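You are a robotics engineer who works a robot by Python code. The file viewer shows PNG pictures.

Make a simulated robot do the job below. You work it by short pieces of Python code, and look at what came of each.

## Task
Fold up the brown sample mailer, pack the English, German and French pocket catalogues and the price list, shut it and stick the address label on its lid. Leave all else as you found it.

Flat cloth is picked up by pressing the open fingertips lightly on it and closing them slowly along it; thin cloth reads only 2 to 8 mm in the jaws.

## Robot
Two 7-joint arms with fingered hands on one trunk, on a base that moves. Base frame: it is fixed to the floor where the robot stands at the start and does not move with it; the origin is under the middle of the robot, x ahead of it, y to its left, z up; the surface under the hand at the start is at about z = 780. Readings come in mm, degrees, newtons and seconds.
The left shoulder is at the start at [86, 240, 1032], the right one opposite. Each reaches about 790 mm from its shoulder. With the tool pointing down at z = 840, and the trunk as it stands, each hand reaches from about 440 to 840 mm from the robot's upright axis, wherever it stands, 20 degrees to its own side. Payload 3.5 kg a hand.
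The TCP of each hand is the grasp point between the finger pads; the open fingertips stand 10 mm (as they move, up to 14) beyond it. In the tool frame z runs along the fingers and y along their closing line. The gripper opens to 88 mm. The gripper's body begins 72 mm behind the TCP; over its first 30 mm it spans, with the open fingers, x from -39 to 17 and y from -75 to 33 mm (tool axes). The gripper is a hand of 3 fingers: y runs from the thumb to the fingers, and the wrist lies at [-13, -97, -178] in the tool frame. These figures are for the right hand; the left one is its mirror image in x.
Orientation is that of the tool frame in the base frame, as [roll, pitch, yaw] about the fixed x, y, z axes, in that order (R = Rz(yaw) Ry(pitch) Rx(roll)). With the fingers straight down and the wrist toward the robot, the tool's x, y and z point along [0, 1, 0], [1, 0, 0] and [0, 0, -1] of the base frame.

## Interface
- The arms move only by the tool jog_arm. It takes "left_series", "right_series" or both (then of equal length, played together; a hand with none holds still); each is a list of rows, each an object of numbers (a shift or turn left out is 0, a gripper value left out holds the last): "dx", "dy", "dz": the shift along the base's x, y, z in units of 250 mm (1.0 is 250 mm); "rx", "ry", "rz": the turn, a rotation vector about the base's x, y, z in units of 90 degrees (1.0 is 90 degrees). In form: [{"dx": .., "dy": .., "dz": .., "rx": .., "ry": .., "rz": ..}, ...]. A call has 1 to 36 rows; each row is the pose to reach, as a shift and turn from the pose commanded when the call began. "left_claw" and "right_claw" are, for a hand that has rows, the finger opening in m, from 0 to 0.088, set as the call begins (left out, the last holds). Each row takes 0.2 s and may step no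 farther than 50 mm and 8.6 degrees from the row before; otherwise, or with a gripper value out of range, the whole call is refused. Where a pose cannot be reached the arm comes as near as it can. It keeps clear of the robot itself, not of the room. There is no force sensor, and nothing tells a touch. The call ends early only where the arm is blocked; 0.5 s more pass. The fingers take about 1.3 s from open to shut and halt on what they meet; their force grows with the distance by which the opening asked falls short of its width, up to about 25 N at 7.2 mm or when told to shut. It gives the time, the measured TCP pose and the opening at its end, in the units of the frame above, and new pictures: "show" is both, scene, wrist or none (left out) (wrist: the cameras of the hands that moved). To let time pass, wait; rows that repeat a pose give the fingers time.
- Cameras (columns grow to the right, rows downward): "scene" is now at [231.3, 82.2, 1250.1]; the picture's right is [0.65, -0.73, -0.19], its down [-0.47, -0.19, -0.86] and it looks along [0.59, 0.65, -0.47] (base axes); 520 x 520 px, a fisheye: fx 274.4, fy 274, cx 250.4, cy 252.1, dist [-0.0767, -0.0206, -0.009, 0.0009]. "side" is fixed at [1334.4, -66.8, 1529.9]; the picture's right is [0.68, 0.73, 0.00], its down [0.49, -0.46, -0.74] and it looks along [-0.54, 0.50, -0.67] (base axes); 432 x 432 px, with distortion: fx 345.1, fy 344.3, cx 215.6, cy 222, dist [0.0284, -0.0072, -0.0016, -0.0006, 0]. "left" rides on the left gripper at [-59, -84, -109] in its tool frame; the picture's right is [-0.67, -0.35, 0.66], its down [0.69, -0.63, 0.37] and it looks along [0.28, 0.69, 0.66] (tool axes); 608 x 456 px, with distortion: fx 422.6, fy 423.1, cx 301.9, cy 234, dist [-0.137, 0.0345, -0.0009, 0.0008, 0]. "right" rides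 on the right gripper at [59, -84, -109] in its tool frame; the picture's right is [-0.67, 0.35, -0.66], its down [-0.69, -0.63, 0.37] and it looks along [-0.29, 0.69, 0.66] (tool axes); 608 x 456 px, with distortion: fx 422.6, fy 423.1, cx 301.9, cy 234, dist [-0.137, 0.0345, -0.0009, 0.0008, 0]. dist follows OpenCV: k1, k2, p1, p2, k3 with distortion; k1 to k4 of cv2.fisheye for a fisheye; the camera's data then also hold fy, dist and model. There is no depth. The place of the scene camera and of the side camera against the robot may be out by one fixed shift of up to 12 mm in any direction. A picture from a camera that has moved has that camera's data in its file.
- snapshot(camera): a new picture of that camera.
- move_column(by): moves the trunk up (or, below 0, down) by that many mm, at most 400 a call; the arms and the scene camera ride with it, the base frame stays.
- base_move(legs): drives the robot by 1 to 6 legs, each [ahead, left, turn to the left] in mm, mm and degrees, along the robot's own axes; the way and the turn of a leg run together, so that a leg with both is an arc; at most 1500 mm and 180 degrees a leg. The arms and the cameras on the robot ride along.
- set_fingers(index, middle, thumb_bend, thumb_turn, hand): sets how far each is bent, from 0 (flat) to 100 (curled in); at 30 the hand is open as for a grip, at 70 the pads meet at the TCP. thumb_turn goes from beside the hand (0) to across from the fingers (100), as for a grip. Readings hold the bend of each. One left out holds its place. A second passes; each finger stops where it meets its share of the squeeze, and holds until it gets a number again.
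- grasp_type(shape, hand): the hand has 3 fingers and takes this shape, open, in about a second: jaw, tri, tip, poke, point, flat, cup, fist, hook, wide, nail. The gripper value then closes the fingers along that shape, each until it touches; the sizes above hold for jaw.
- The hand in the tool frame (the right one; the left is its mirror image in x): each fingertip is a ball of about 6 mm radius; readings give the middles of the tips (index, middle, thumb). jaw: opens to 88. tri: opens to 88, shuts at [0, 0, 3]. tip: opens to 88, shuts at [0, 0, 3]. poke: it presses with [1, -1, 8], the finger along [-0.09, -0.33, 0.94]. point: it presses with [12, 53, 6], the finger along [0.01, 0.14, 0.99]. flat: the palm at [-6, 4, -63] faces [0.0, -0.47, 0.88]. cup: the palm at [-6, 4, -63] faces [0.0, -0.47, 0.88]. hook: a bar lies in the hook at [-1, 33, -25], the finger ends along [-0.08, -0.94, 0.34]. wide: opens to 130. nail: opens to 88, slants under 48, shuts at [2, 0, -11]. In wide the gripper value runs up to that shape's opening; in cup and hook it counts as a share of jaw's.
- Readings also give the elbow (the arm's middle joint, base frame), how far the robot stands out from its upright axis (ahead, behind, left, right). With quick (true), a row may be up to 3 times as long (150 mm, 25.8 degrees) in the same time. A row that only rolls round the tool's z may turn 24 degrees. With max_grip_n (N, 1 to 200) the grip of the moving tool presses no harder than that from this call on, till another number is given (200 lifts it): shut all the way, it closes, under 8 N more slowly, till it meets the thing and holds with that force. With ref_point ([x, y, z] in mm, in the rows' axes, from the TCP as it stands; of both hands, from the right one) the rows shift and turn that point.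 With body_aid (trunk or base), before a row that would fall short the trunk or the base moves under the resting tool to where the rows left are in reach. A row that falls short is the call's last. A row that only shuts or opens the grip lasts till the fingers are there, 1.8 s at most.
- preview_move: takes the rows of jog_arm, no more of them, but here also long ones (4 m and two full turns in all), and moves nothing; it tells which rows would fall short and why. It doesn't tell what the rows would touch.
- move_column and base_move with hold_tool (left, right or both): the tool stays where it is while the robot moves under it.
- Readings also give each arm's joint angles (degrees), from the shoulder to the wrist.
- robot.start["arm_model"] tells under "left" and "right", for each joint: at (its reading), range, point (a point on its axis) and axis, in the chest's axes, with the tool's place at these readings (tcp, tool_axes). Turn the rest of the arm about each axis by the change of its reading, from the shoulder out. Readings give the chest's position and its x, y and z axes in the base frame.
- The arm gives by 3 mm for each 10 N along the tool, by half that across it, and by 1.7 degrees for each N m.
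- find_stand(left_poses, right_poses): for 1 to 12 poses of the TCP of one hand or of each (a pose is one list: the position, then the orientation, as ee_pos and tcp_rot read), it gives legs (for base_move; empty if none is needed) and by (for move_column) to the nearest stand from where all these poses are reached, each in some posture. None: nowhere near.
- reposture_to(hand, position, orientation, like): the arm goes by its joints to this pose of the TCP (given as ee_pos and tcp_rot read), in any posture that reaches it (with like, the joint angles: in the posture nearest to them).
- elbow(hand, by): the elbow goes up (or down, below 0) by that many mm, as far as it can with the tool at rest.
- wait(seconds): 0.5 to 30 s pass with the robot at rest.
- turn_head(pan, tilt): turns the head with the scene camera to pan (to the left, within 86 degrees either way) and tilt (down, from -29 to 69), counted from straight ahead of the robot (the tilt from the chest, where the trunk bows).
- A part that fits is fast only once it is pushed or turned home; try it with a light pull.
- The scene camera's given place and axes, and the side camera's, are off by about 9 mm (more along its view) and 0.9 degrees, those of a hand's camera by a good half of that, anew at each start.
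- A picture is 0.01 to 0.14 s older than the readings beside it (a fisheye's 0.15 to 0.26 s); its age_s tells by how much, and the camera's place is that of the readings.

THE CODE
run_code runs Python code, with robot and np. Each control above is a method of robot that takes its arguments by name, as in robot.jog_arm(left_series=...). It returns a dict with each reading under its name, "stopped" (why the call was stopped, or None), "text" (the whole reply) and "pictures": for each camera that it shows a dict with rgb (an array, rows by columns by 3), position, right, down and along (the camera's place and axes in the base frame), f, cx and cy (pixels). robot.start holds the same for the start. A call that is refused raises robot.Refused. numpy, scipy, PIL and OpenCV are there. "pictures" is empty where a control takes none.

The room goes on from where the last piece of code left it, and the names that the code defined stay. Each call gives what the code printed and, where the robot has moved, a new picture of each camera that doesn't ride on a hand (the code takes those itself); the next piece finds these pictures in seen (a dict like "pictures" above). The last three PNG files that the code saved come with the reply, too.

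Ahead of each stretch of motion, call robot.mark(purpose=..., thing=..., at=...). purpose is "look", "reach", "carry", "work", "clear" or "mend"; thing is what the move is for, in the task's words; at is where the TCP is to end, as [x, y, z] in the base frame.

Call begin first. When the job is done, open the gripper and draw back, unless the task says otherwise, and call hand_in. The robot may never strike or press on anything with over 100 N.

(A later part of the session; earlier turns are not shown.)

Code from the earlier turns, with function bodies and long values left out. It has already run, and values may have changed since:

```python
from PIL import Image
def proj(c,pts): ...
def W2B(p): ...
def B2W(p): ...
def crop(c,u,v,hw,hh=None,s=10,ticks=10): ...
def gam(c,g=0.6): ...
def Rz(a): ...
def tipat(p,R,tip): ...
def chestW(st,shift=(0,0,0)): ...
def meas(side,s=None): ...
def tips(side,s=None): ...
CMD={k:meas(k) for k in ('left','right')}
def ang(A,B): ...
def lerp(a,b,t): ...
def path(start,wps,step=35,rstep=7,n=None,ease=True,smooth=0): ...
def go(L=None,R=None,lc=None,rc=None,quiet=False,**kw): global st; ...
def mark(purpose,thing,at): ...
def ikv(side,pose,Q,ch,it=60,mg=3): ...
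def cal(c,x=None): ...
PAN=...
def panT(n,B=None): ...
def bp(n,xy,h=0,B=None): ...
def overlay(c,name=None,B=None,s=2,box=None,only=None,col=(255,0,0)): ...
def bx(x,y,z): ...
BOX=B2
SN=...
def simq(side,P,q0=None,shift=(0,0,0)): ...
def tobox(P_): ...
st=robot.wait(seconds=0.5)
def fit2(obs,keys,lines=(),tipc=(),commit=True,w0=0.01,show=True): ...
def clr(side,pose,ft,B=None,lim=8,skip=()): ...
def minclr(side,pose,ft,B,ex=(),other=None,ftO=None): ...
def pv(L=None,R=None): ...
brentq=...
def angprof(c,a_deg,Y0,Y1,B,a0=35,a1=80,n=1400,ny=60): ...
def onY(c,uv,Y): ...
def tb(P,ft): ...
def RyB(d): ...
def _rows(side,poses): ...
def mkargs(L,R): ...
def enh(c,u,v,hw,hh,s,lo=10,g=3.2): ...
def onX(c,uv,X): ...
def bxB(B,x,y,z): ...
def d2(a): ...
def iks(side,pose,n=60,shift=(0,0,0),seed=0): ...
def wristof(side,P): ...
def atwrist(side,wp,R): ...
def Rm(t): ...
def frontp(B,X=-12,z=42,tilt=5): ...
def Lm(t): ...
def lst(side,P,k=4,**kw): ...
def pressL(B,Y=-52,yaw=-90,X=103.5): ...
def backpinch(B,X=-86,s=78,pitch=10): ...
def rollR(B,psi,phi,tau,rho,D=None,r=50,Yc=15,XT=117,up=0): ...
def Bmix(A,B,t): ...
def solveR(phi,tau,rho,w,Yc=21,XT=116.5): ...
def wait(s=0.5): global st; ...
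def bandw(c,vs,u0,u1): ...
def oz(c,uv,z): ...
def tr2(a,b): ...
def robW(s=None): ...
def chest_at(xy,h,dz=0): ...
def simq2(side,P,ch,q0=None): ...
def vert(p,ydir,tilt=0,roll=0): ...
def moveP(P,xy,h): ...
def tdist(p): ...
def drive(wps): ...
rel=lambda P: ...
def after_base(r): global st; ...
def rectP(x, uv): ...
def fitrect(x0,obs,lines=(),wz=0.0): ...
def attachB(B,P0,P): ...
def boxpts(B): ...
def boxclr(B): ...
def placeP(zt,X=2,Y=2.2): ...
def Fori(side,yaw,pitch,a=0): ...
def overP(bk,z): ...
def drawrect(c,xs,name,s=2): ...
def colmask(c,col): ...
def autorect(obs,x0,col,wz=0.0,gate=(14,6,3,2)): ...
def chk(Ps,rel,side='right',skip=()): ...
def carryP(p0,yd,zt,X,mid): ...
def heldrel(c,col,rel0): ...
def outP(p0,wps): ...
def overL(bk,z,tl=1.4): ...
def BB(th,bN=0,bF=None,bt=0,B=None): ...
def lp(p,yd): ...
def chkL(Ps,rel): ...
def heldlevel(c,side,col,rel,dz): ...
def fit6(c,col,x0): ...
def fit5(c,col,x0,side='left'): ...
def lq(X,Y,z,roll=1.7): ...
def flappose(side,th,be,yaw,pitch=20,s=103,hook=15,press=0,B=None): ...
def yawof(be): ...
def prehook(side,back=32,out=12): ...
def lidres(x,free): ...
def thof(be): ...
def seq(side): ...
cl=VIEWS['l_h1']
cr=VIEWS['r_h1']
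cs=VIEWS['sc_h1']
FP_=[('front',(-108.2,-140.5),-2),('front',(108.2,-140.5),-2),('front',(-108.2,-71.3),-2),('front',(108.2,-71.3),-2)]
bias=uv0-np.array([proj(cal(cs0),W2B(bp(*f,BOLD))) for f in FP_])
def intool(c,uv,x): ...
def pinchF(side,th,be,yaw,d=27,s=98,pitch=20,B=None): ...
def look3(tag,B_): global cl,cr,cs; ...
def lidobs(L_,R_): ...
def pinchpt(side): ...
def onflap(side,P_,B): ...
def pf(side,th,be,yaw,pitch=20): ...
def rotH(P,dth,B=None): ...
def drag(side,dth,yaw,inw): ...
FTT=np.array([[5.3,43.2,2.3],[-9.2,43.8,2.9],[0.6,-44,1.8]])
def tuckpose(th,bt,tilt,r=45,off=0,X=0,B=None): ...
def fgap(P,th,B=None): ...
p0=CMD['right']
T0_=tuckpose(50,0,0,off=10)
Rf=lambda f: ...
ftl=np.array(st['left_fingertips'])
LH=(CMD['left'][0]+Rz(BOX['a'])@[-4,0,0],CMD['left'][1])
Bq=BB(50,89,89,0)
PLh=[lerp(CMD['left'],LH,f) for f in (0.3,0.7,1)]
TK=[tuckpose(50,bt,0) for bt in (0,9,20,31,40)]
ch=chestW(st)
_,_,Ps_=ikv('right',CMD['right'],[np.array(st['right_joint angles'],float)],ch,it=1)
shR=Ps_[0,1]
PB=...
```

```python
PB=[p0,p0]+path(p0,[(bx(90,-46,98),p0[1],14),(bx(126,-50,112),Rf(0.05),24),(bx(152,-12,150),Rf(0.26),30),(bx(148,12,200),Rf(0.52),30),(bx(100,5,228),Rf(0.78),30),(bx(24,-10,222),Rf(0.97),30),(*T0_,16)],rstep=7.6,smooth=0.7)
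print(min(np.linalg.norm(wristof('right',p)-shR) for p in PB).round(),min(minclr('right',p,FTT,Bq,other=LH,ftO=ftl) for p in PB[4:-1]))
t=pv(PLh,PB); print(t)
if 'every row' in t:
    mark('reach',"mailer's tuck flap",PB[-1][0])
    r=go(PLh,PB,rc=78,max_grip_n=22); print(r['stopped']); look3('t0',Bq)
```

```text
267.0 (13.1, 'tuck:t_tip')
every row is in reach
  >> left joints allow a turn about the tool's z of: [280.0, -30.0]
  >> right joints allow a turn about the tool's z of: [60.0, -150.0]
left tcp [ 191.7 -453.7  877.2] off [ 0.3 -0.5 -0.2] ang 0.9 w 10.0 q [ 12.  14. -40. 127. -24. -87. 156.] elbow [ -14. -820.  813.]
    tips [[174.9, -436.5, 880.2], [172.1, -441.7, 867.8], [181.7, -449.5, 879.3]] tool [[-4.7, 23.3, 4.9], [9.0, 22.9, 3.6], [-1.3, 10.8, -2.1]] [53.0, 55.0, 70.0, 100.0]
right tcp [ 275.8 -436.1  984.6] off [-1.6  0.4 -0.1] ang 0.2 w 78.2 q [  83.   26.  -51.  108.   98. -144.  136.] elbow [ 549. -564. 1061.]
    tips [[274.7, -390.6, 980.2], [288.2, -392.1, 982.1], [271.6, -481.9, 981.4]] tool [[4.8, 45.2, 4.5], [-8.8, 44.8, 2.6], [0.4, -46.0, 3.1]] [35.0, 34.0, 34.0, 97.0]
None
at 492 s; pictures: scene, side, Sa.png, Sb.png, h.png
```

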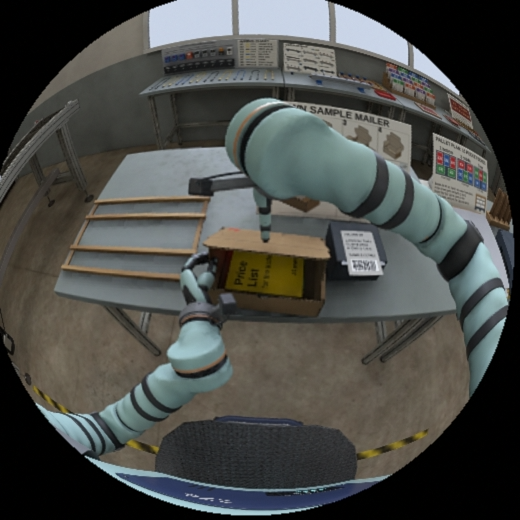

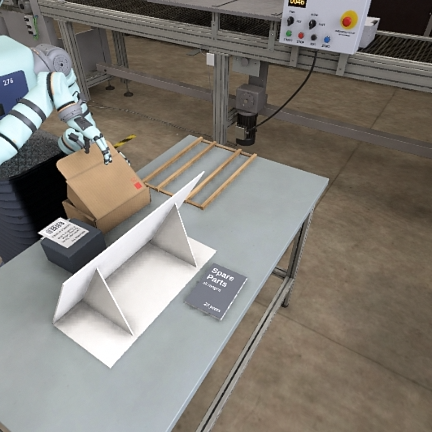

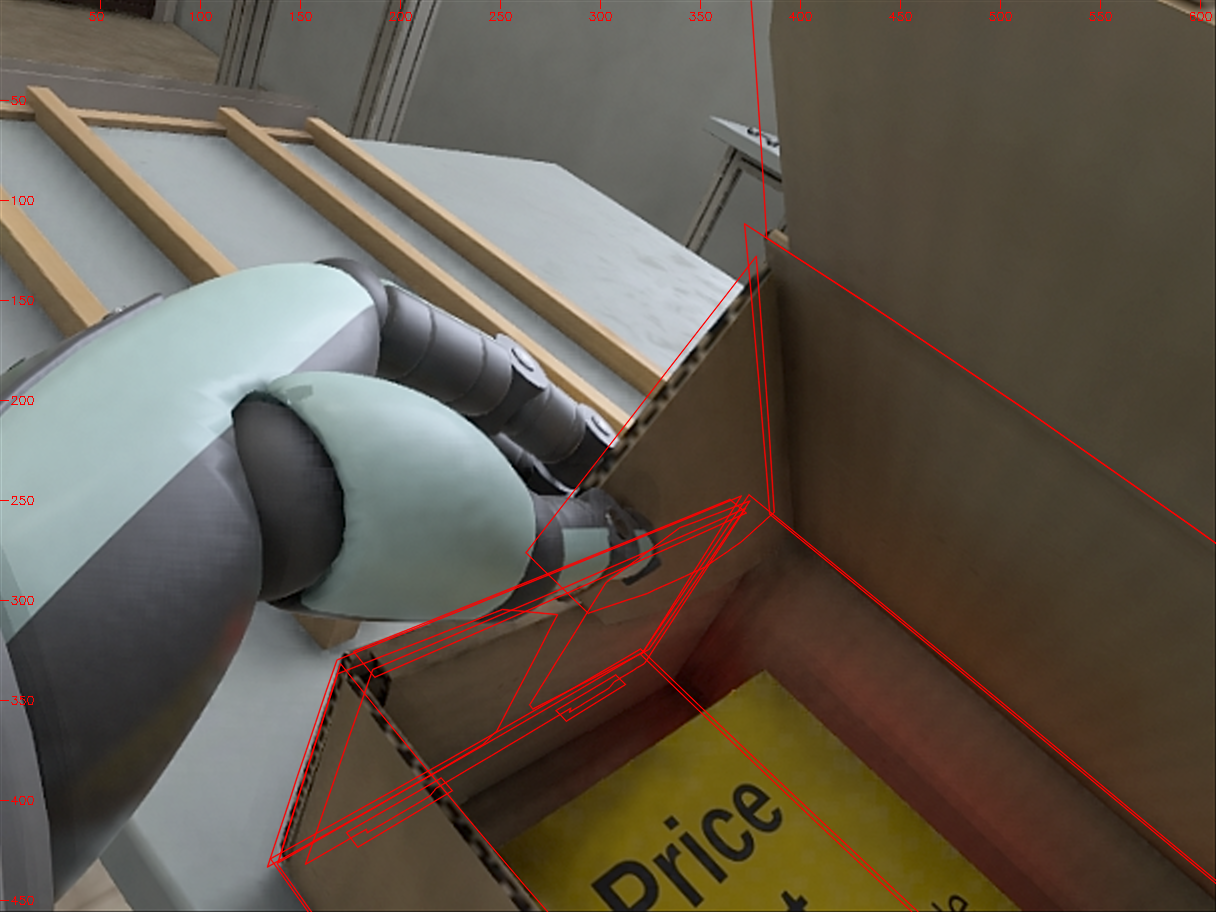

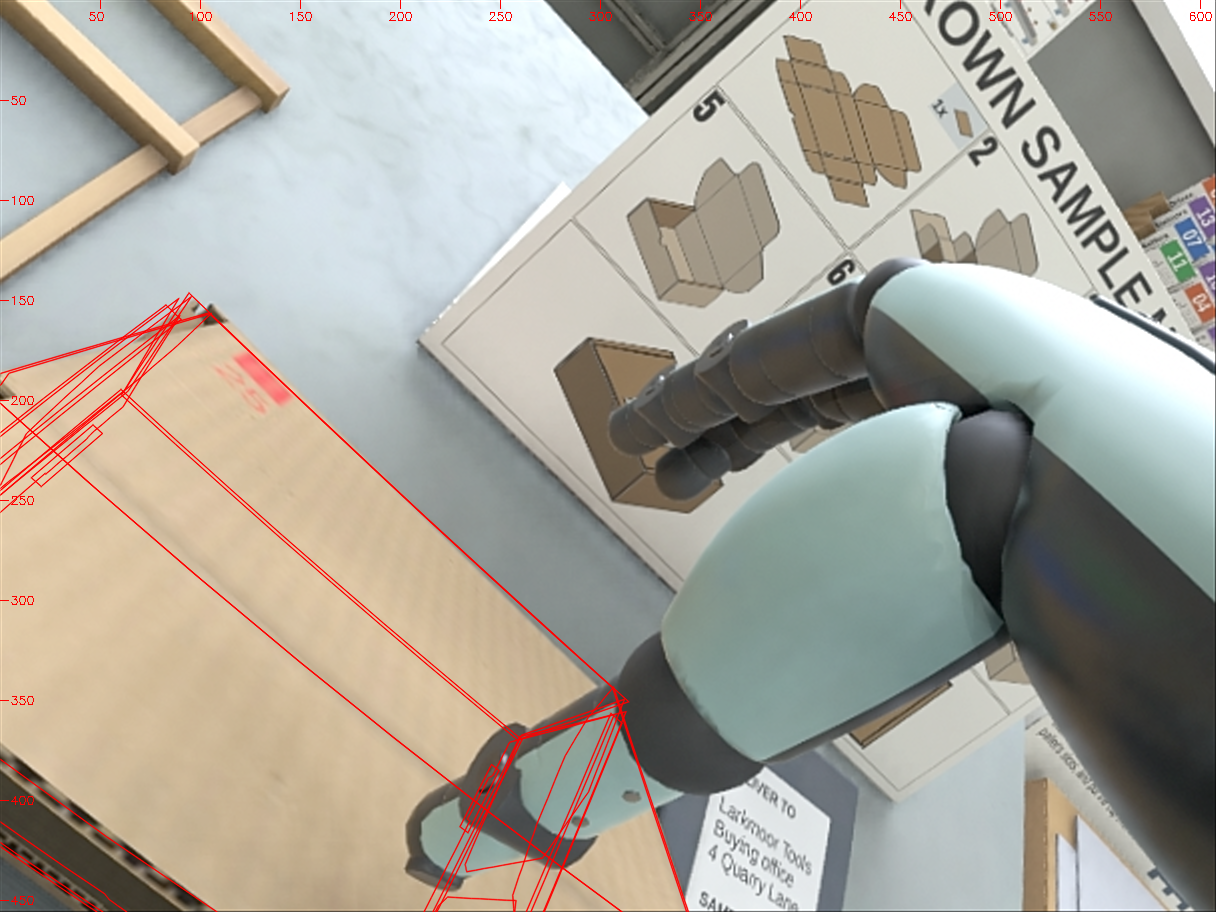

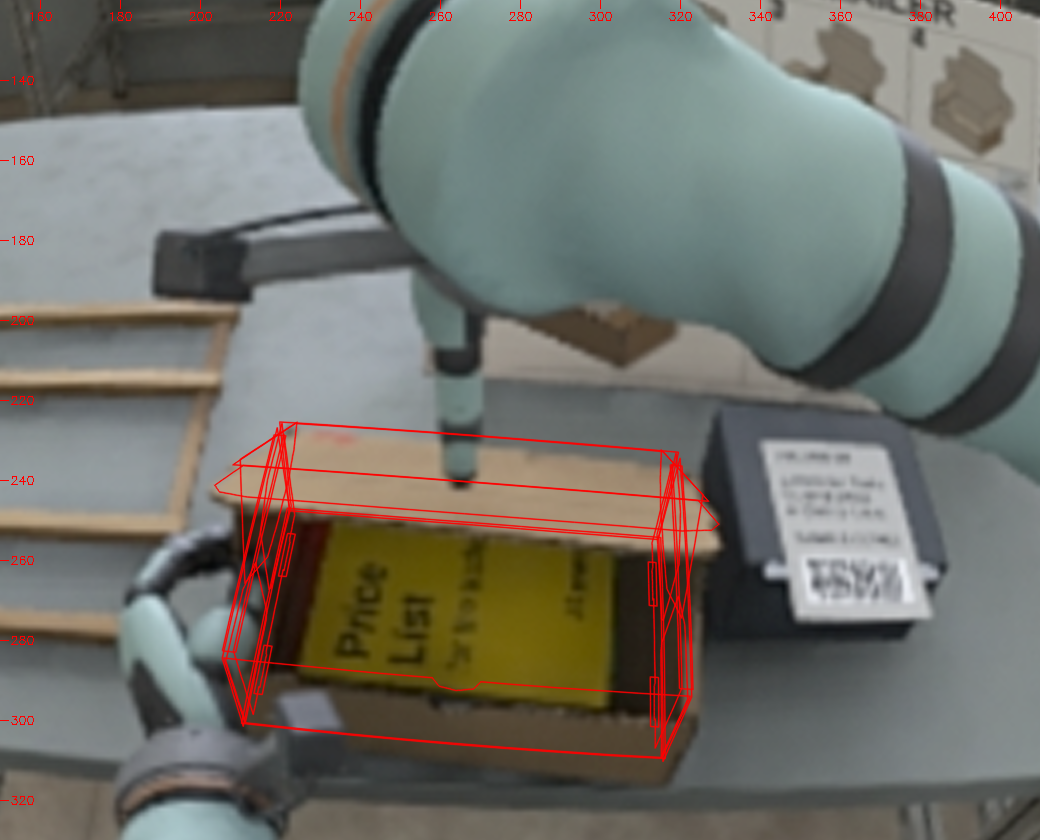

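```python
o=np.hstack([crop(gam(cl,.45),180,345,45,45,5,ticks=20),crop(gam(cl,.45),385,130,45,45,5,ticks=20),crop(gam(cl,.4),150,410,45,45,5,ticks=20)])
o2=np.hstack([crop(gam(cr,.9),85,165,45,45,5,ticks=20),crop(gam(cr,.8),45,410,45,45,5,ticks=20),crop(gam(cr,1.2),45,215,45,45,5,ticks=20)]); Image.fromarray(np.vstack([o,o2])).save('Sa.png')
Image.fromarray(crop(gam(cs,.6),265,275,75,55,8,ticks=10)).save('h.png')
```

```text
at 492 s; pictures: Sa.png, h.png
```

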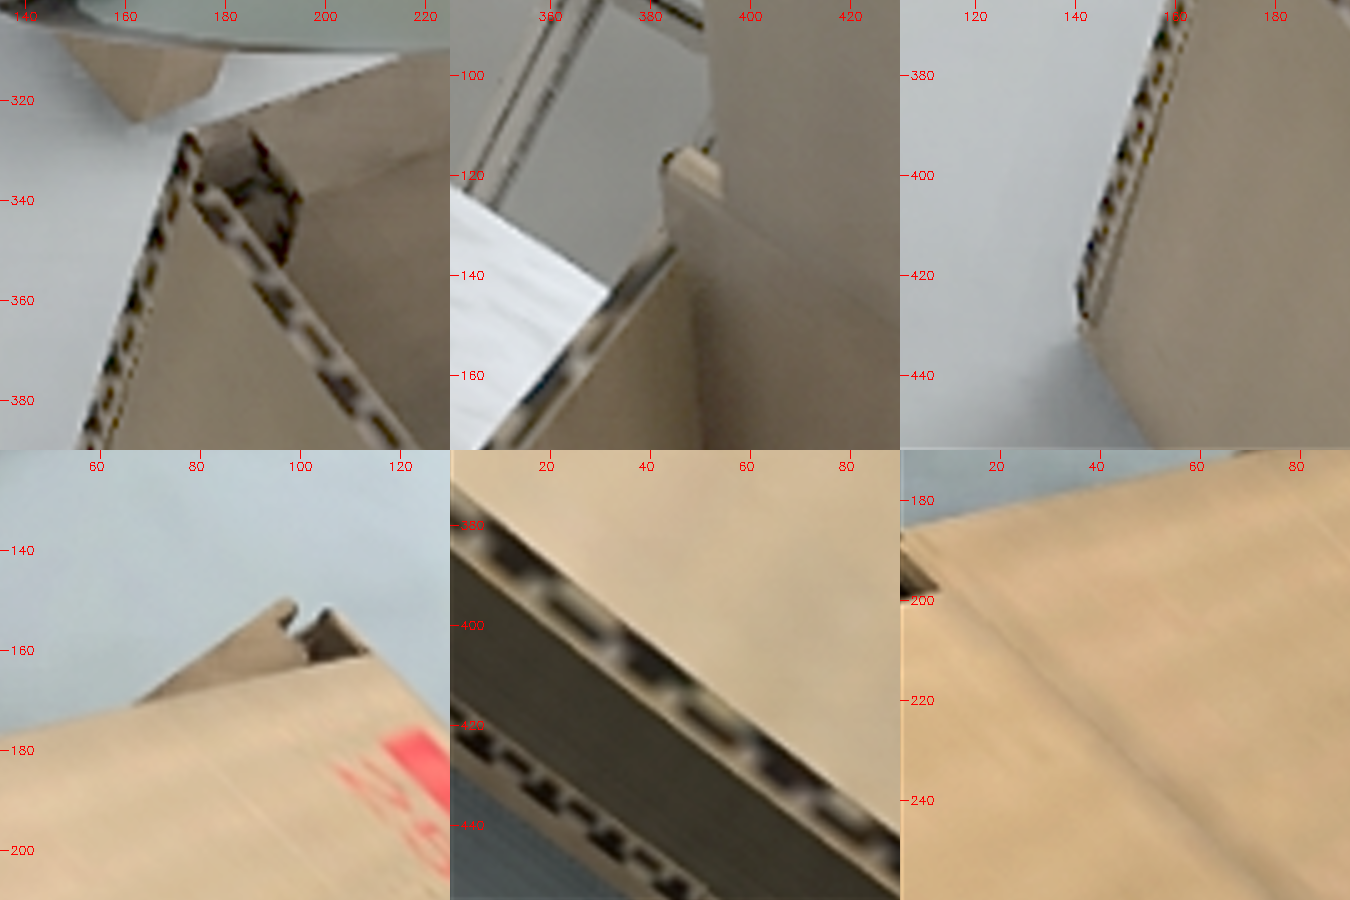

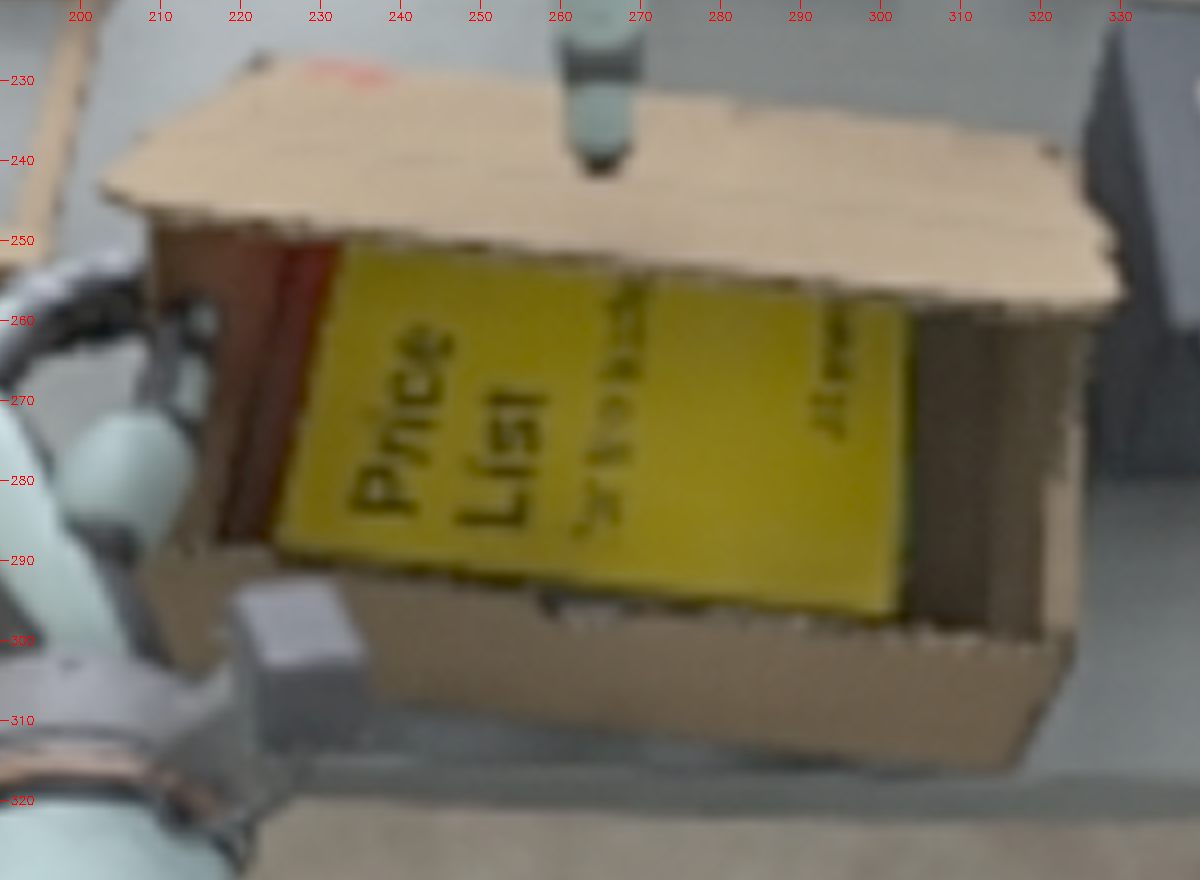

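```python
obs=lidobs({'corner':(384,118),'tuck':(394.5,125)},{})
obs+=[(cl,('spN',(-186.7,-68),-2),(195,339)),(cl,('outN',(-180.2,-72.5),-2),(173,326)),(cl,('front',(-108.2,-140.5),0),(177.5,337)),
      (cr,('lid',(-99.5,141.3),-2),(113.5,161)),(cr,('lid',(-99.5,280.8),-2),(0,186)),(cr,('outN',(-180.2,72.5),-2),(97,149.5)),
      (cs,FP_[1],np.array((323.5,301.5))-bias[1]),(cs,FP_[3],np.array((317,316))-bias[3])]
lines=[(cl,('dN',(-99.5,273.5),(-160,252.3),0),(355,175)),(cl,('front',(-108,-140.5),(-20,-140.5),0),(218,390)),(cr,('lid',(-99,141.3),(99,141.3),-2),(290,340)),(cr,('lid',(-99,280.8),(99,280.8),-2),(70,255)),
       (cr,('front',(-108,-140.5),(-20,-140.5),0),(0,416)),(cr,('front',(-108,-140.5),(-20,-140.5),0),(52,454))]
Bq=fit2(obs,['x','y','a','lid','back','front','dN'],lines,commit=False)
# the tuck's end
for L_ in (340,341.5,343,344.5):
    B2_=fit2([],['tuck'],[(cr,('tuck',(-80,L_),(80,L_),-2),(0,371)),(cr,('tuck',(-80,L_),(80,L_),-2),(90,441))],commit=False) if False else None
    P=proj(cal(cr),W2B(bp('tuck',np.linspace((-80,L_),(80,L_),200),-2,dict(Bq,tuck=0)))); print(L_,[np.interp(u,P[:,0],P[:,1]).round(1) for u in (0,90)])
print(Bq['back']+Bq['lid']-90,tobox(tips('right')[2]))
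```

```text
{'x': 281.5, 'y': -430.8, 'a': -6.6, 'lid': 55.0, 'back': 84.8, 'front': 88.1, 'dN': 91.1} resid [[-1.0, -2.1], [-0.5, -2.0], [1.1, -0.9], [-0.5, 0.6], [-2.2, -2.8], [2.0, 0.2], [1.9, 4.1], [0.1, 3.5], [0.0, 0.2], [-0.2, 0.0]] [0.0, 0.0, 4.5, -0.2, 0.9, 0.2]
340 [np.float64(351.4), np.float64(423.3)]
341.5 [np.float64(357.4), np.float64(428.8)]
343 [np.float64(363.5), np.float64(434.3)]
344.5 [np.float64(369.8), np.float64(440.0)]
49.779194947029964 [ -1.6 -54.  199. ]
at 492 s; pictures: none, as the robot has not moved
```

```python
BOX.update({k:Bq[k] for k in ('x','y','a','lid','back','front','dN')}); BOX['dF']=89
FTT=np.array([[5.0,45,3.2],[-9,44.8,2.8],[0.5,-45.7,2.8]]); offR=np.array([-1.2,0.4,0])
def tk(th,bt,tilt,**k):
    p,R=tuckpose(th,bt,tilt,**k); return (p-offR,R)
TK=[tk(50,0,0,off=4),tk(50,2,0),tk(50,11,0),tk(50,22,0),tk(50,34,0),tk(50,43,0)]
t=pv(None,TK); print(t,[tobox(p[0]).round().tolist() for p in TK])
if 'every row' in t:
    mark('work',"mailer's tuck flap",TK[-1][0])
    r=go(None,TK); print(r['stopped']); look3('t1',BB(50,91,89,43))
```

```text
every row is in reach [[2.0, -11.0, 199.0], [2.0, -15.0, 195.0], [2.0, -20.0, 189.0], [2.0, -24.0, 182.0], [2.0, -28.0, 173.0], [2.0, -29.0, 166.0]]
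  >> right joints allow a turn about the tool's z of: [20.0, -160.0]
left tcp [ 192.9 -453.1  876.4] off [ 1.4  0.1 -1. ] ang 0.9 w 9.8 q [ 12.  14. -40. 127. -24. -87. 156.] elbow [ -18. -819.  817.]
    tips [[174.8, -437.9, 879.4], [173.7, -441.9, 866.9], [182.5, -448.5, 877.0]] tool [[-3.9, 23.3, 2.8], [9.2, 22.1, 3.2], [0.0, 11.3, -1.4]] [54.0, 55.0, 70.0, 100.0]
right tcp [ 277.5 -460.7  950. ] off [-2.4 -0.8  1.5] ang 0.4 w 76.5 q [  83.   28.  -59.  113.   97. -140.  144.] elbow [ 558. -564. 1062.]
    tips [[278.0, -415.3, 945.2], [291.4, -417.2, 947.1], [271.0, -507.3, 948.9]] tool [[4.8, 45.2, 4.5], [-8.8, 44.8, 2.6], [1.1, -47.1, 1.4]] [35.0, 34.0, 36.0, 97.0]
None
at 494 s; pictures: scene, side, Sa.png, Sb.png, h.png
```

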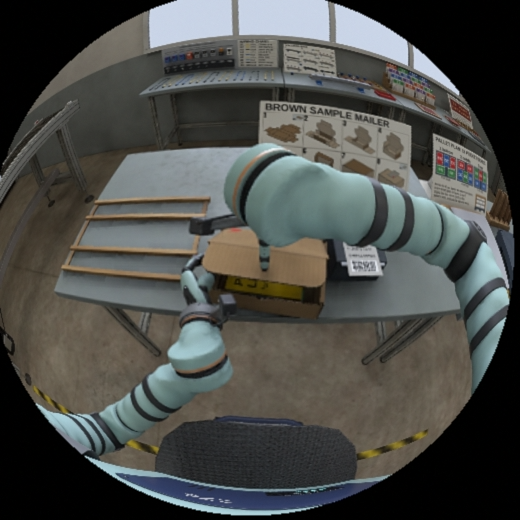

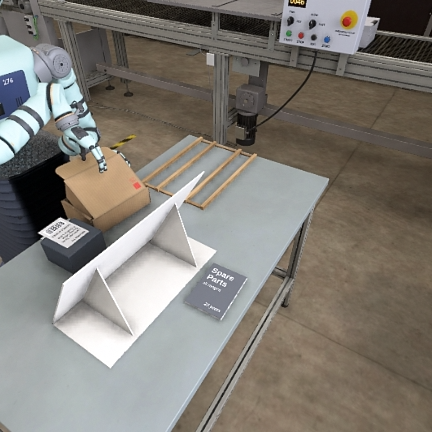

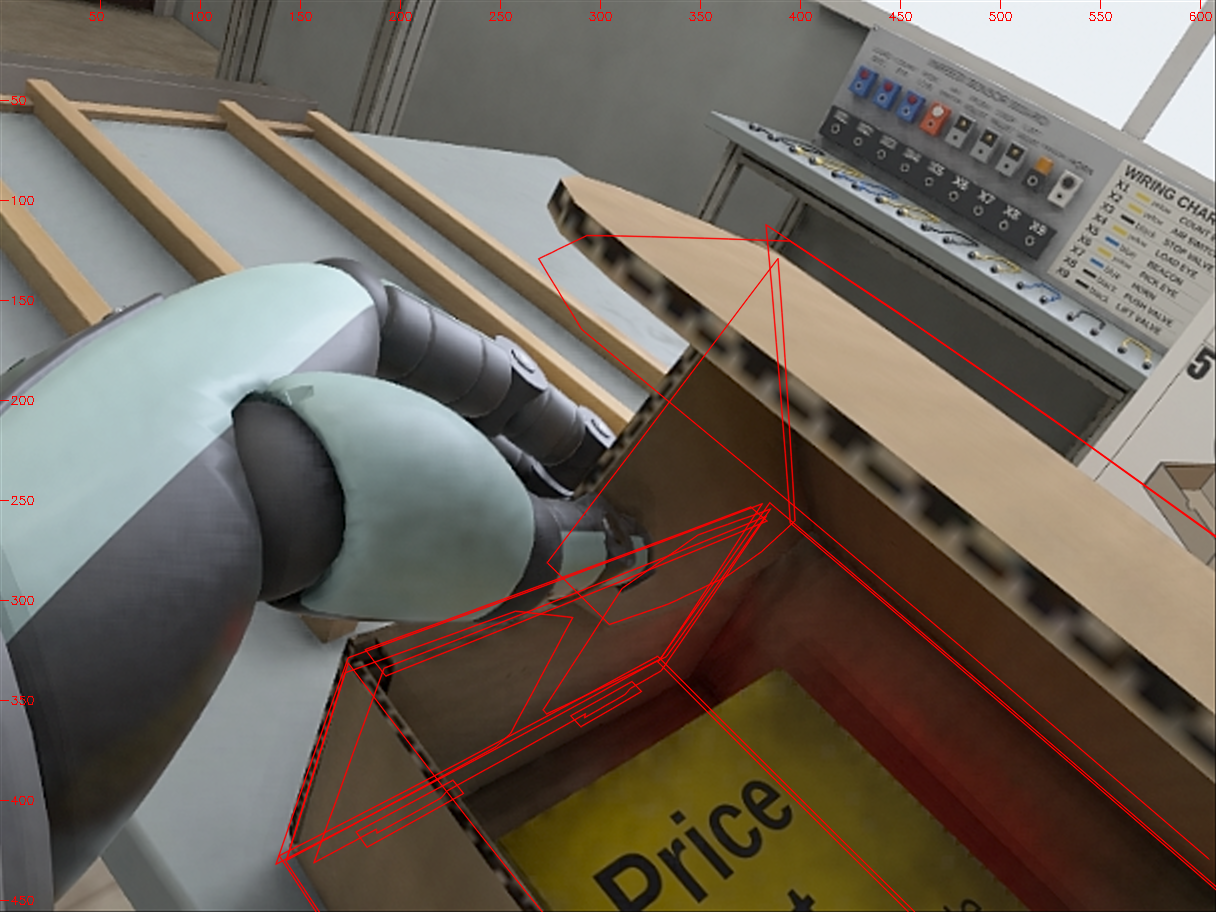

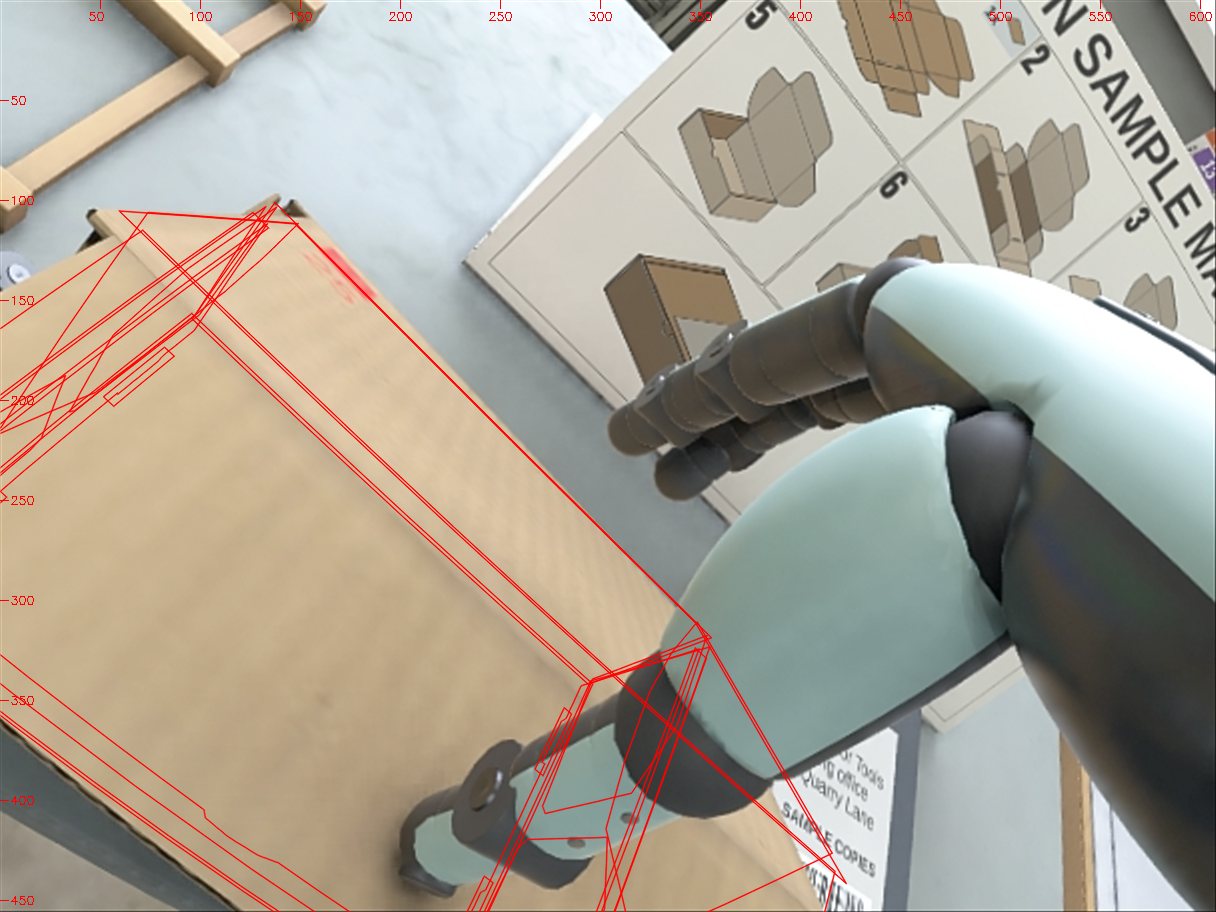

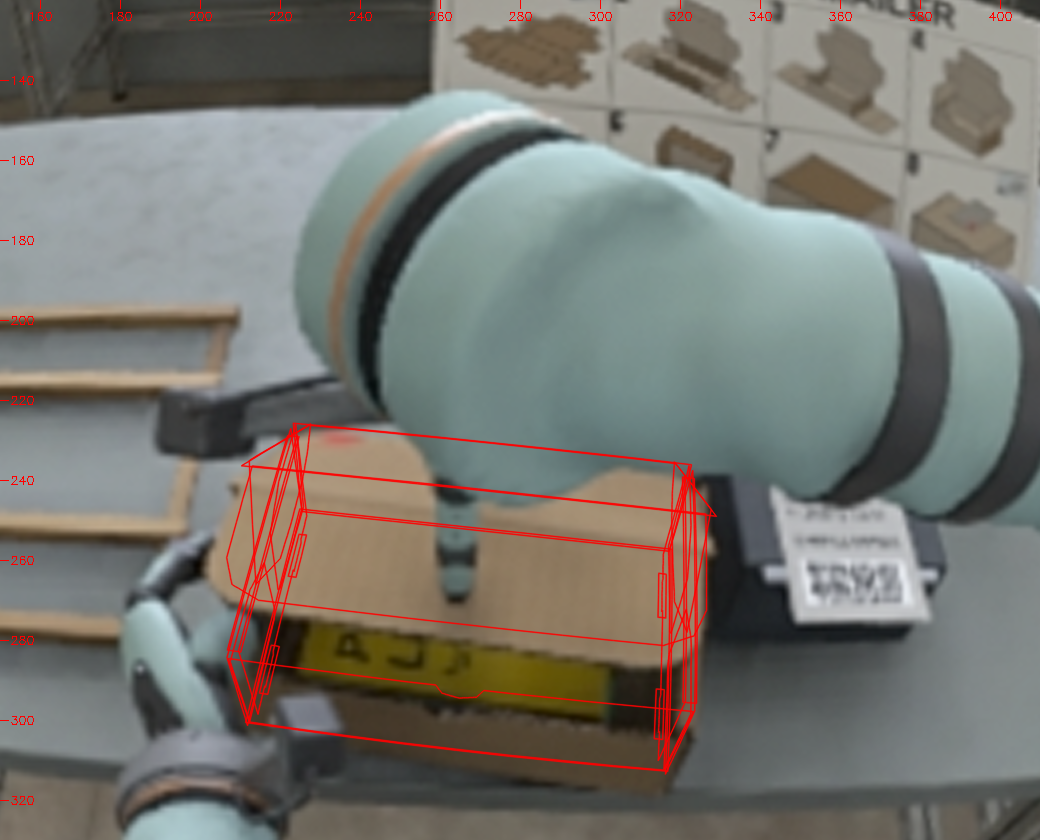

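```python
o=np.hstack([crop(gam(cl,.45),180,340,45,45,5,ticks=20),crop(gam(cr,.9),60,120,45,45,5,ticks=20),crop(gam(cr,.9),140,120,45,45,5,ticks=20)]); Image.fromarray(o).save('Sa.png')
Image.fromarray(crop(gam(cs,.6),265,275,75,55,8,ticks=10)).save('h.png')
```

```text
at 494 s; pictures: Sa.png, h.png
```

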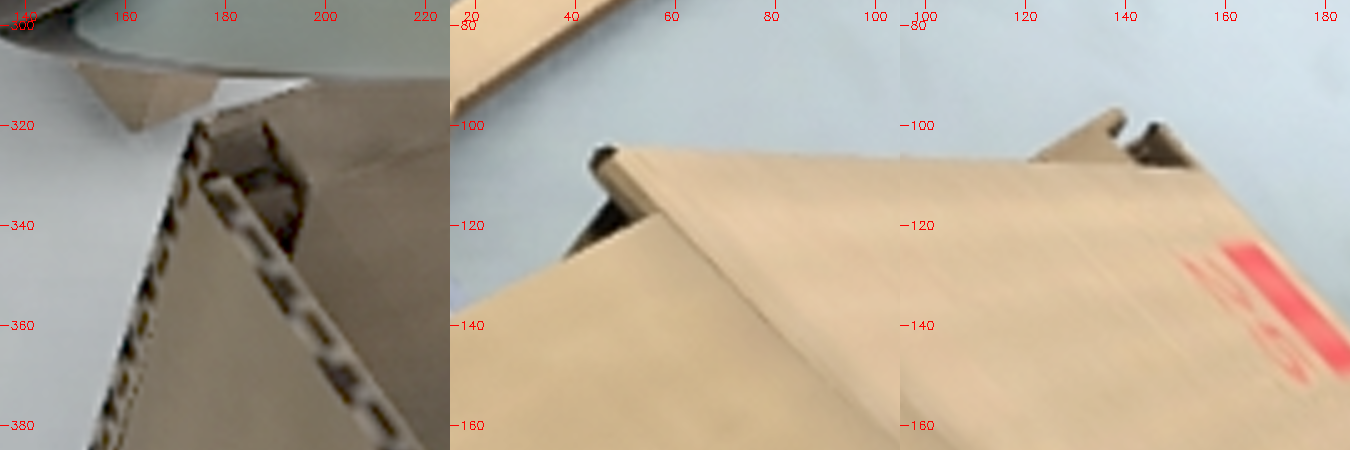

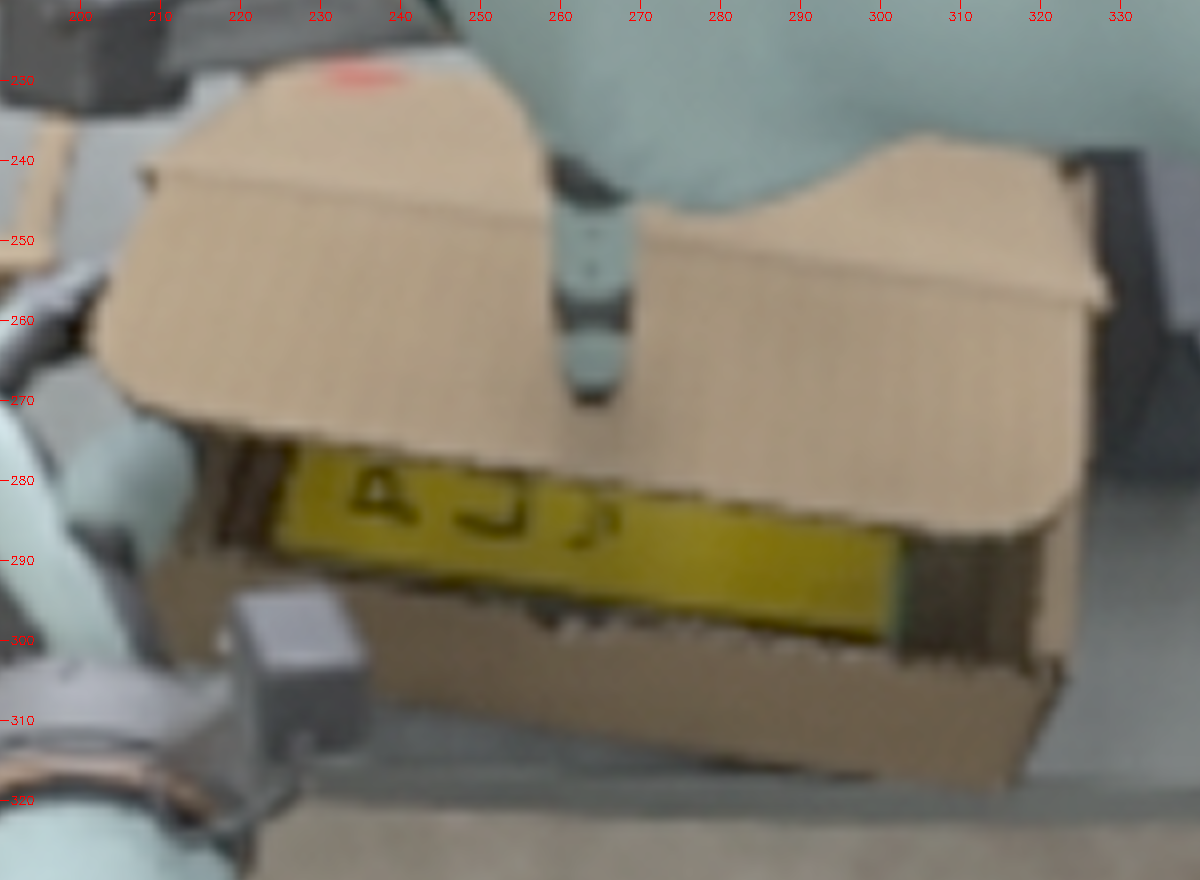

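```python
obs=[(cl,('spN',(-186.7,-68),-2),(197,332)),(cl,('outN',(-180.2,-72.5),-2),(175,319.5)),(cl,('front',(-108.2,-140.5),0),(179.5,330)),
      (cr,('lid',(-99.5,141.3),-2),(154.5,108.5)),(cr,('lid',(-99.5,280.8),-2),(48,104.5)),(cr,('outN',(-180.2,72.5),-2),(138.5,96.5)),
      (cs,FP_[1],np.array((323,303.5))-bias[1]),(cs,FP_[3],np.array((316.5,318))-bias[3])]
lines=[(cl,('front',(-108,-140.5),(-20,-140.5),0),(220,385)),(cr,('lid',(-99,141.3),(99,141.3),-2),(330,294)),(cr,('lid',(-99,280.8),(99,280.8),-2),(285,344)),
       (cr,('tuck',(-80,344.5),(80,344.5),-2),(0,360)),(cr,('tuck',(-80,344.5),(80,344.5),-2),(120,455)),(cr,('tuck',(-95,281),(-95,325),-2),(15,138)),
       (cl,('tuck',(-80,344.5),(80,344.5),-2),(400,189)),(cl,('tuck',(-80,344.5),(80,344.5),-2),(600,345))]
BOX['tuck']=40
Bq=fit2(obs,['x','y','a','lid','back','front','tuck'],lines,commit=False); print('theta',Bq['back']+Bq['lid']-90)
T=panT('tuck',Bq); q=(tips('right')[2]-T[:3,3])@T[:3,:3]; print('thumb on tuck X,r,h',q[0].round(1),(q[1]-280.8).round(1),q[2].round(1))
print(bp('base',[(-110,-72),(110,-72)],0,Bq).round())
```

```text
{'x': 281.2, 'y': -431.0, 'a': -8.2, 'lid': 53.6, 'back': 88.1, 'front': 87.9, 'tuck': 31.6} resid [[0.7, -3.6], [-0.3, -2.9], [-2.8, -5.6], [-4.4, 4.0], [0.8, 4.6], [-2.9, 4.0], [-0.9, 0.2], [-1.0, -0.3]] [0.8, -3.6, 3.3, -0.4, 2.3, 4.5, 1.0, -0.9]
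theta 51.7059300426979
thumb on tuck X,r,h 0.8 42.1 -7.2
[[ 162. -487.  782.]
 [ 380. -518.  782.]]
at 494 s; pictures: none, as the robot has not moved
```

```python
B2_=fit2(obs,['x','y','a','lid','back','front','tuck','dz','pitch','roll'],lines,commit=False); print('theta',B2_['back']+B2_['lid']-90)
oR=[o for o in obs if o[0] is not cl]; lR=[l for l in lines if l[0] is not cl]
B3_=fit2(oR,['x','y','a','lid','back','tuck'],lR,commit=False); print('theta',B3_['back']+B3_['lid']-90)
for B_ in (B2_,B3_):
    T=panT('tuck',B_); q=(tips('right')[2]-T[:3,3])@T[:3,:3]; print('thumb on tuck X,r,h',q[0].round(1),(q[1]-280.8).round(1),q[2].round(1), 'crease',bp('lid',(0,280.8),-1,B_).round(1))
overlay(gam(cl,0.6),'Sa.png',Bq); overlay(gam(cr,0.9),'Sb.png',B3_)
```

```text
{'x': 281.7, 'y': -426.9, 'a': -8.9, 'lid': 52.8, 'back': 87.5, 'front': 88.6, 'tuck': 30.1, 'dz': -0.5, 'pitch': -0.2, 'roll': 2.8} resid [[0.3, 0.2], [-0.0, 1.5], [-0.5, -2.1], [0.3, 0.4], [-1.0, 1.3], [1.1, 0.9], [-2.0, 0.8], [-1.7, -0.9]] [-0.0, 0.1, 1.9, -0.5, 0.5, -0.3, 0.9, -0.8]
theta 50.34236887778022
{'x': 279.5, 'y': -428.6, 'a': -9.1, 'lid': 56.5, 'back': 86.8, 'tuck': 35.7} resid [[-0.1, -0.4], [-0.5, 0.5], [0.2, 0.5], [-2.6, -0.3], [-2.5, -0.6]] [-1.2, 0.7, 0.1, 0.2, 0.6]
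theta 53.34107030401478
thumb on tuck X,r,h 2.6 41.5 -7.1 crease [ 274.8 -467.   938. ]
thumb on tuck X,r,h 4.1 42.6 -14.6 crease [ 273.7 -464.9  934.6]
at 494 s; pictures: Sa.png, Sb.png
```

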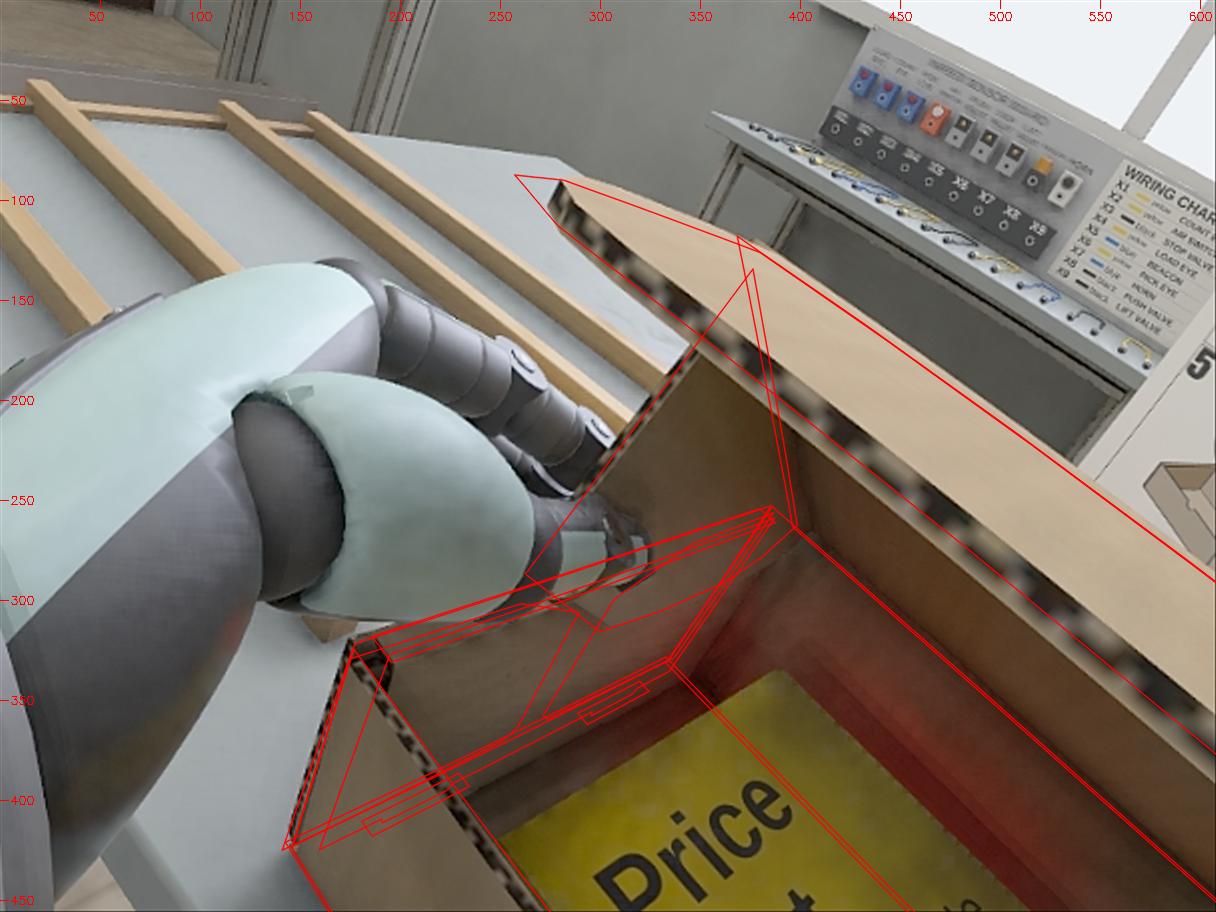

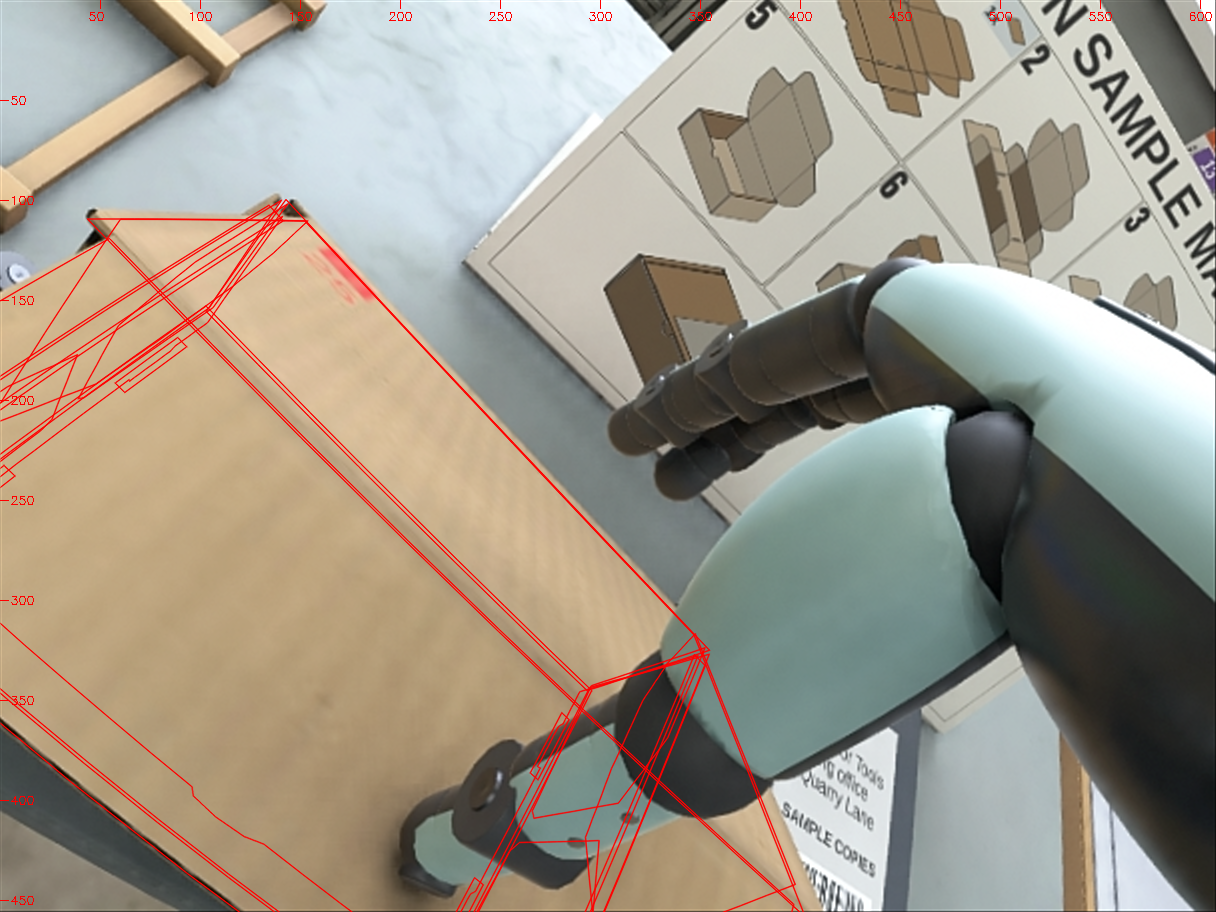

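```python
BOX.update(x=281.5,y=-430.5,a=-8.4,back=85.5,front=88.2,dN=90); offR=np.array([-1.8,-0.3,0.8])
FTT[2]=[0.9,-46.8,1.7]
TK=[tk(51,40,0,r=42.5,X=1),tk(50.7,49,0,r=42.5,X=1)]
print(tobox(CMD['right'][0]).round(1),[tobox(p[0]).round(1).tolist() for p in TK])
Bq=BB(50.7,90,89,49); print(clr('left',meas('left'),np.array(st['left_fingertips']),Bq,12))
r=go(None,TK); print(r['stopped']); look3('t2',Bq)
```

```text
[  2.7 -29.3 166.1] [[3.6, -26.9, 164.0], [3.6, -26.9, 158.1]]
['tuck:thenar:8', 'outN:m4:10', 'spN:m_tip:9', 'inN:m_tip:10', 'dN:t_tip:-3']
  >> right joints allow a turn about the tool's z of: [20.0, -170.0]
left tcp [ 192.5 -454.9  876.1] off [ 1.1 -1.6 -1.3] ang 0.4 w 9.8 q [ 12.  14. -40. 127. -24. -87. 156.] elbow [ -20. -818.  813.]
    tips [[174.6, -439.5, 879.0], [173.1, -444.0, 865.6], [182.2, -450.2, 876.6]] tool [[-3.9, 23.3, 2.8], [10.2, 22.2, 3.0], [0.0, 11.3, -1.4]] [54.0, 55.0, 70.0, 100.0]
right tcp [ 279.7 -458.5  941.4] off [-1.5 -0.8  0.9] ang 0.5 w 78.6 q [  82.   28.  -60.  112.   96. -139.  145.] elbow [ 558. -568. 1060.]
    tips [[281.4, -413.1, 936.5], [294.8, -415.5, 938.4], [273.9, -505.5, 939.4]] tool [[4.8, 45.2, 4.5], [-8.8, 44.8, 2.6], [-1.1, -47.3, 2.4]] [35.0, 34.0, 33.0, 98.0]
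None
at 495 s; pictures: scene, side, Sa.png, Sb.png, h.png
```

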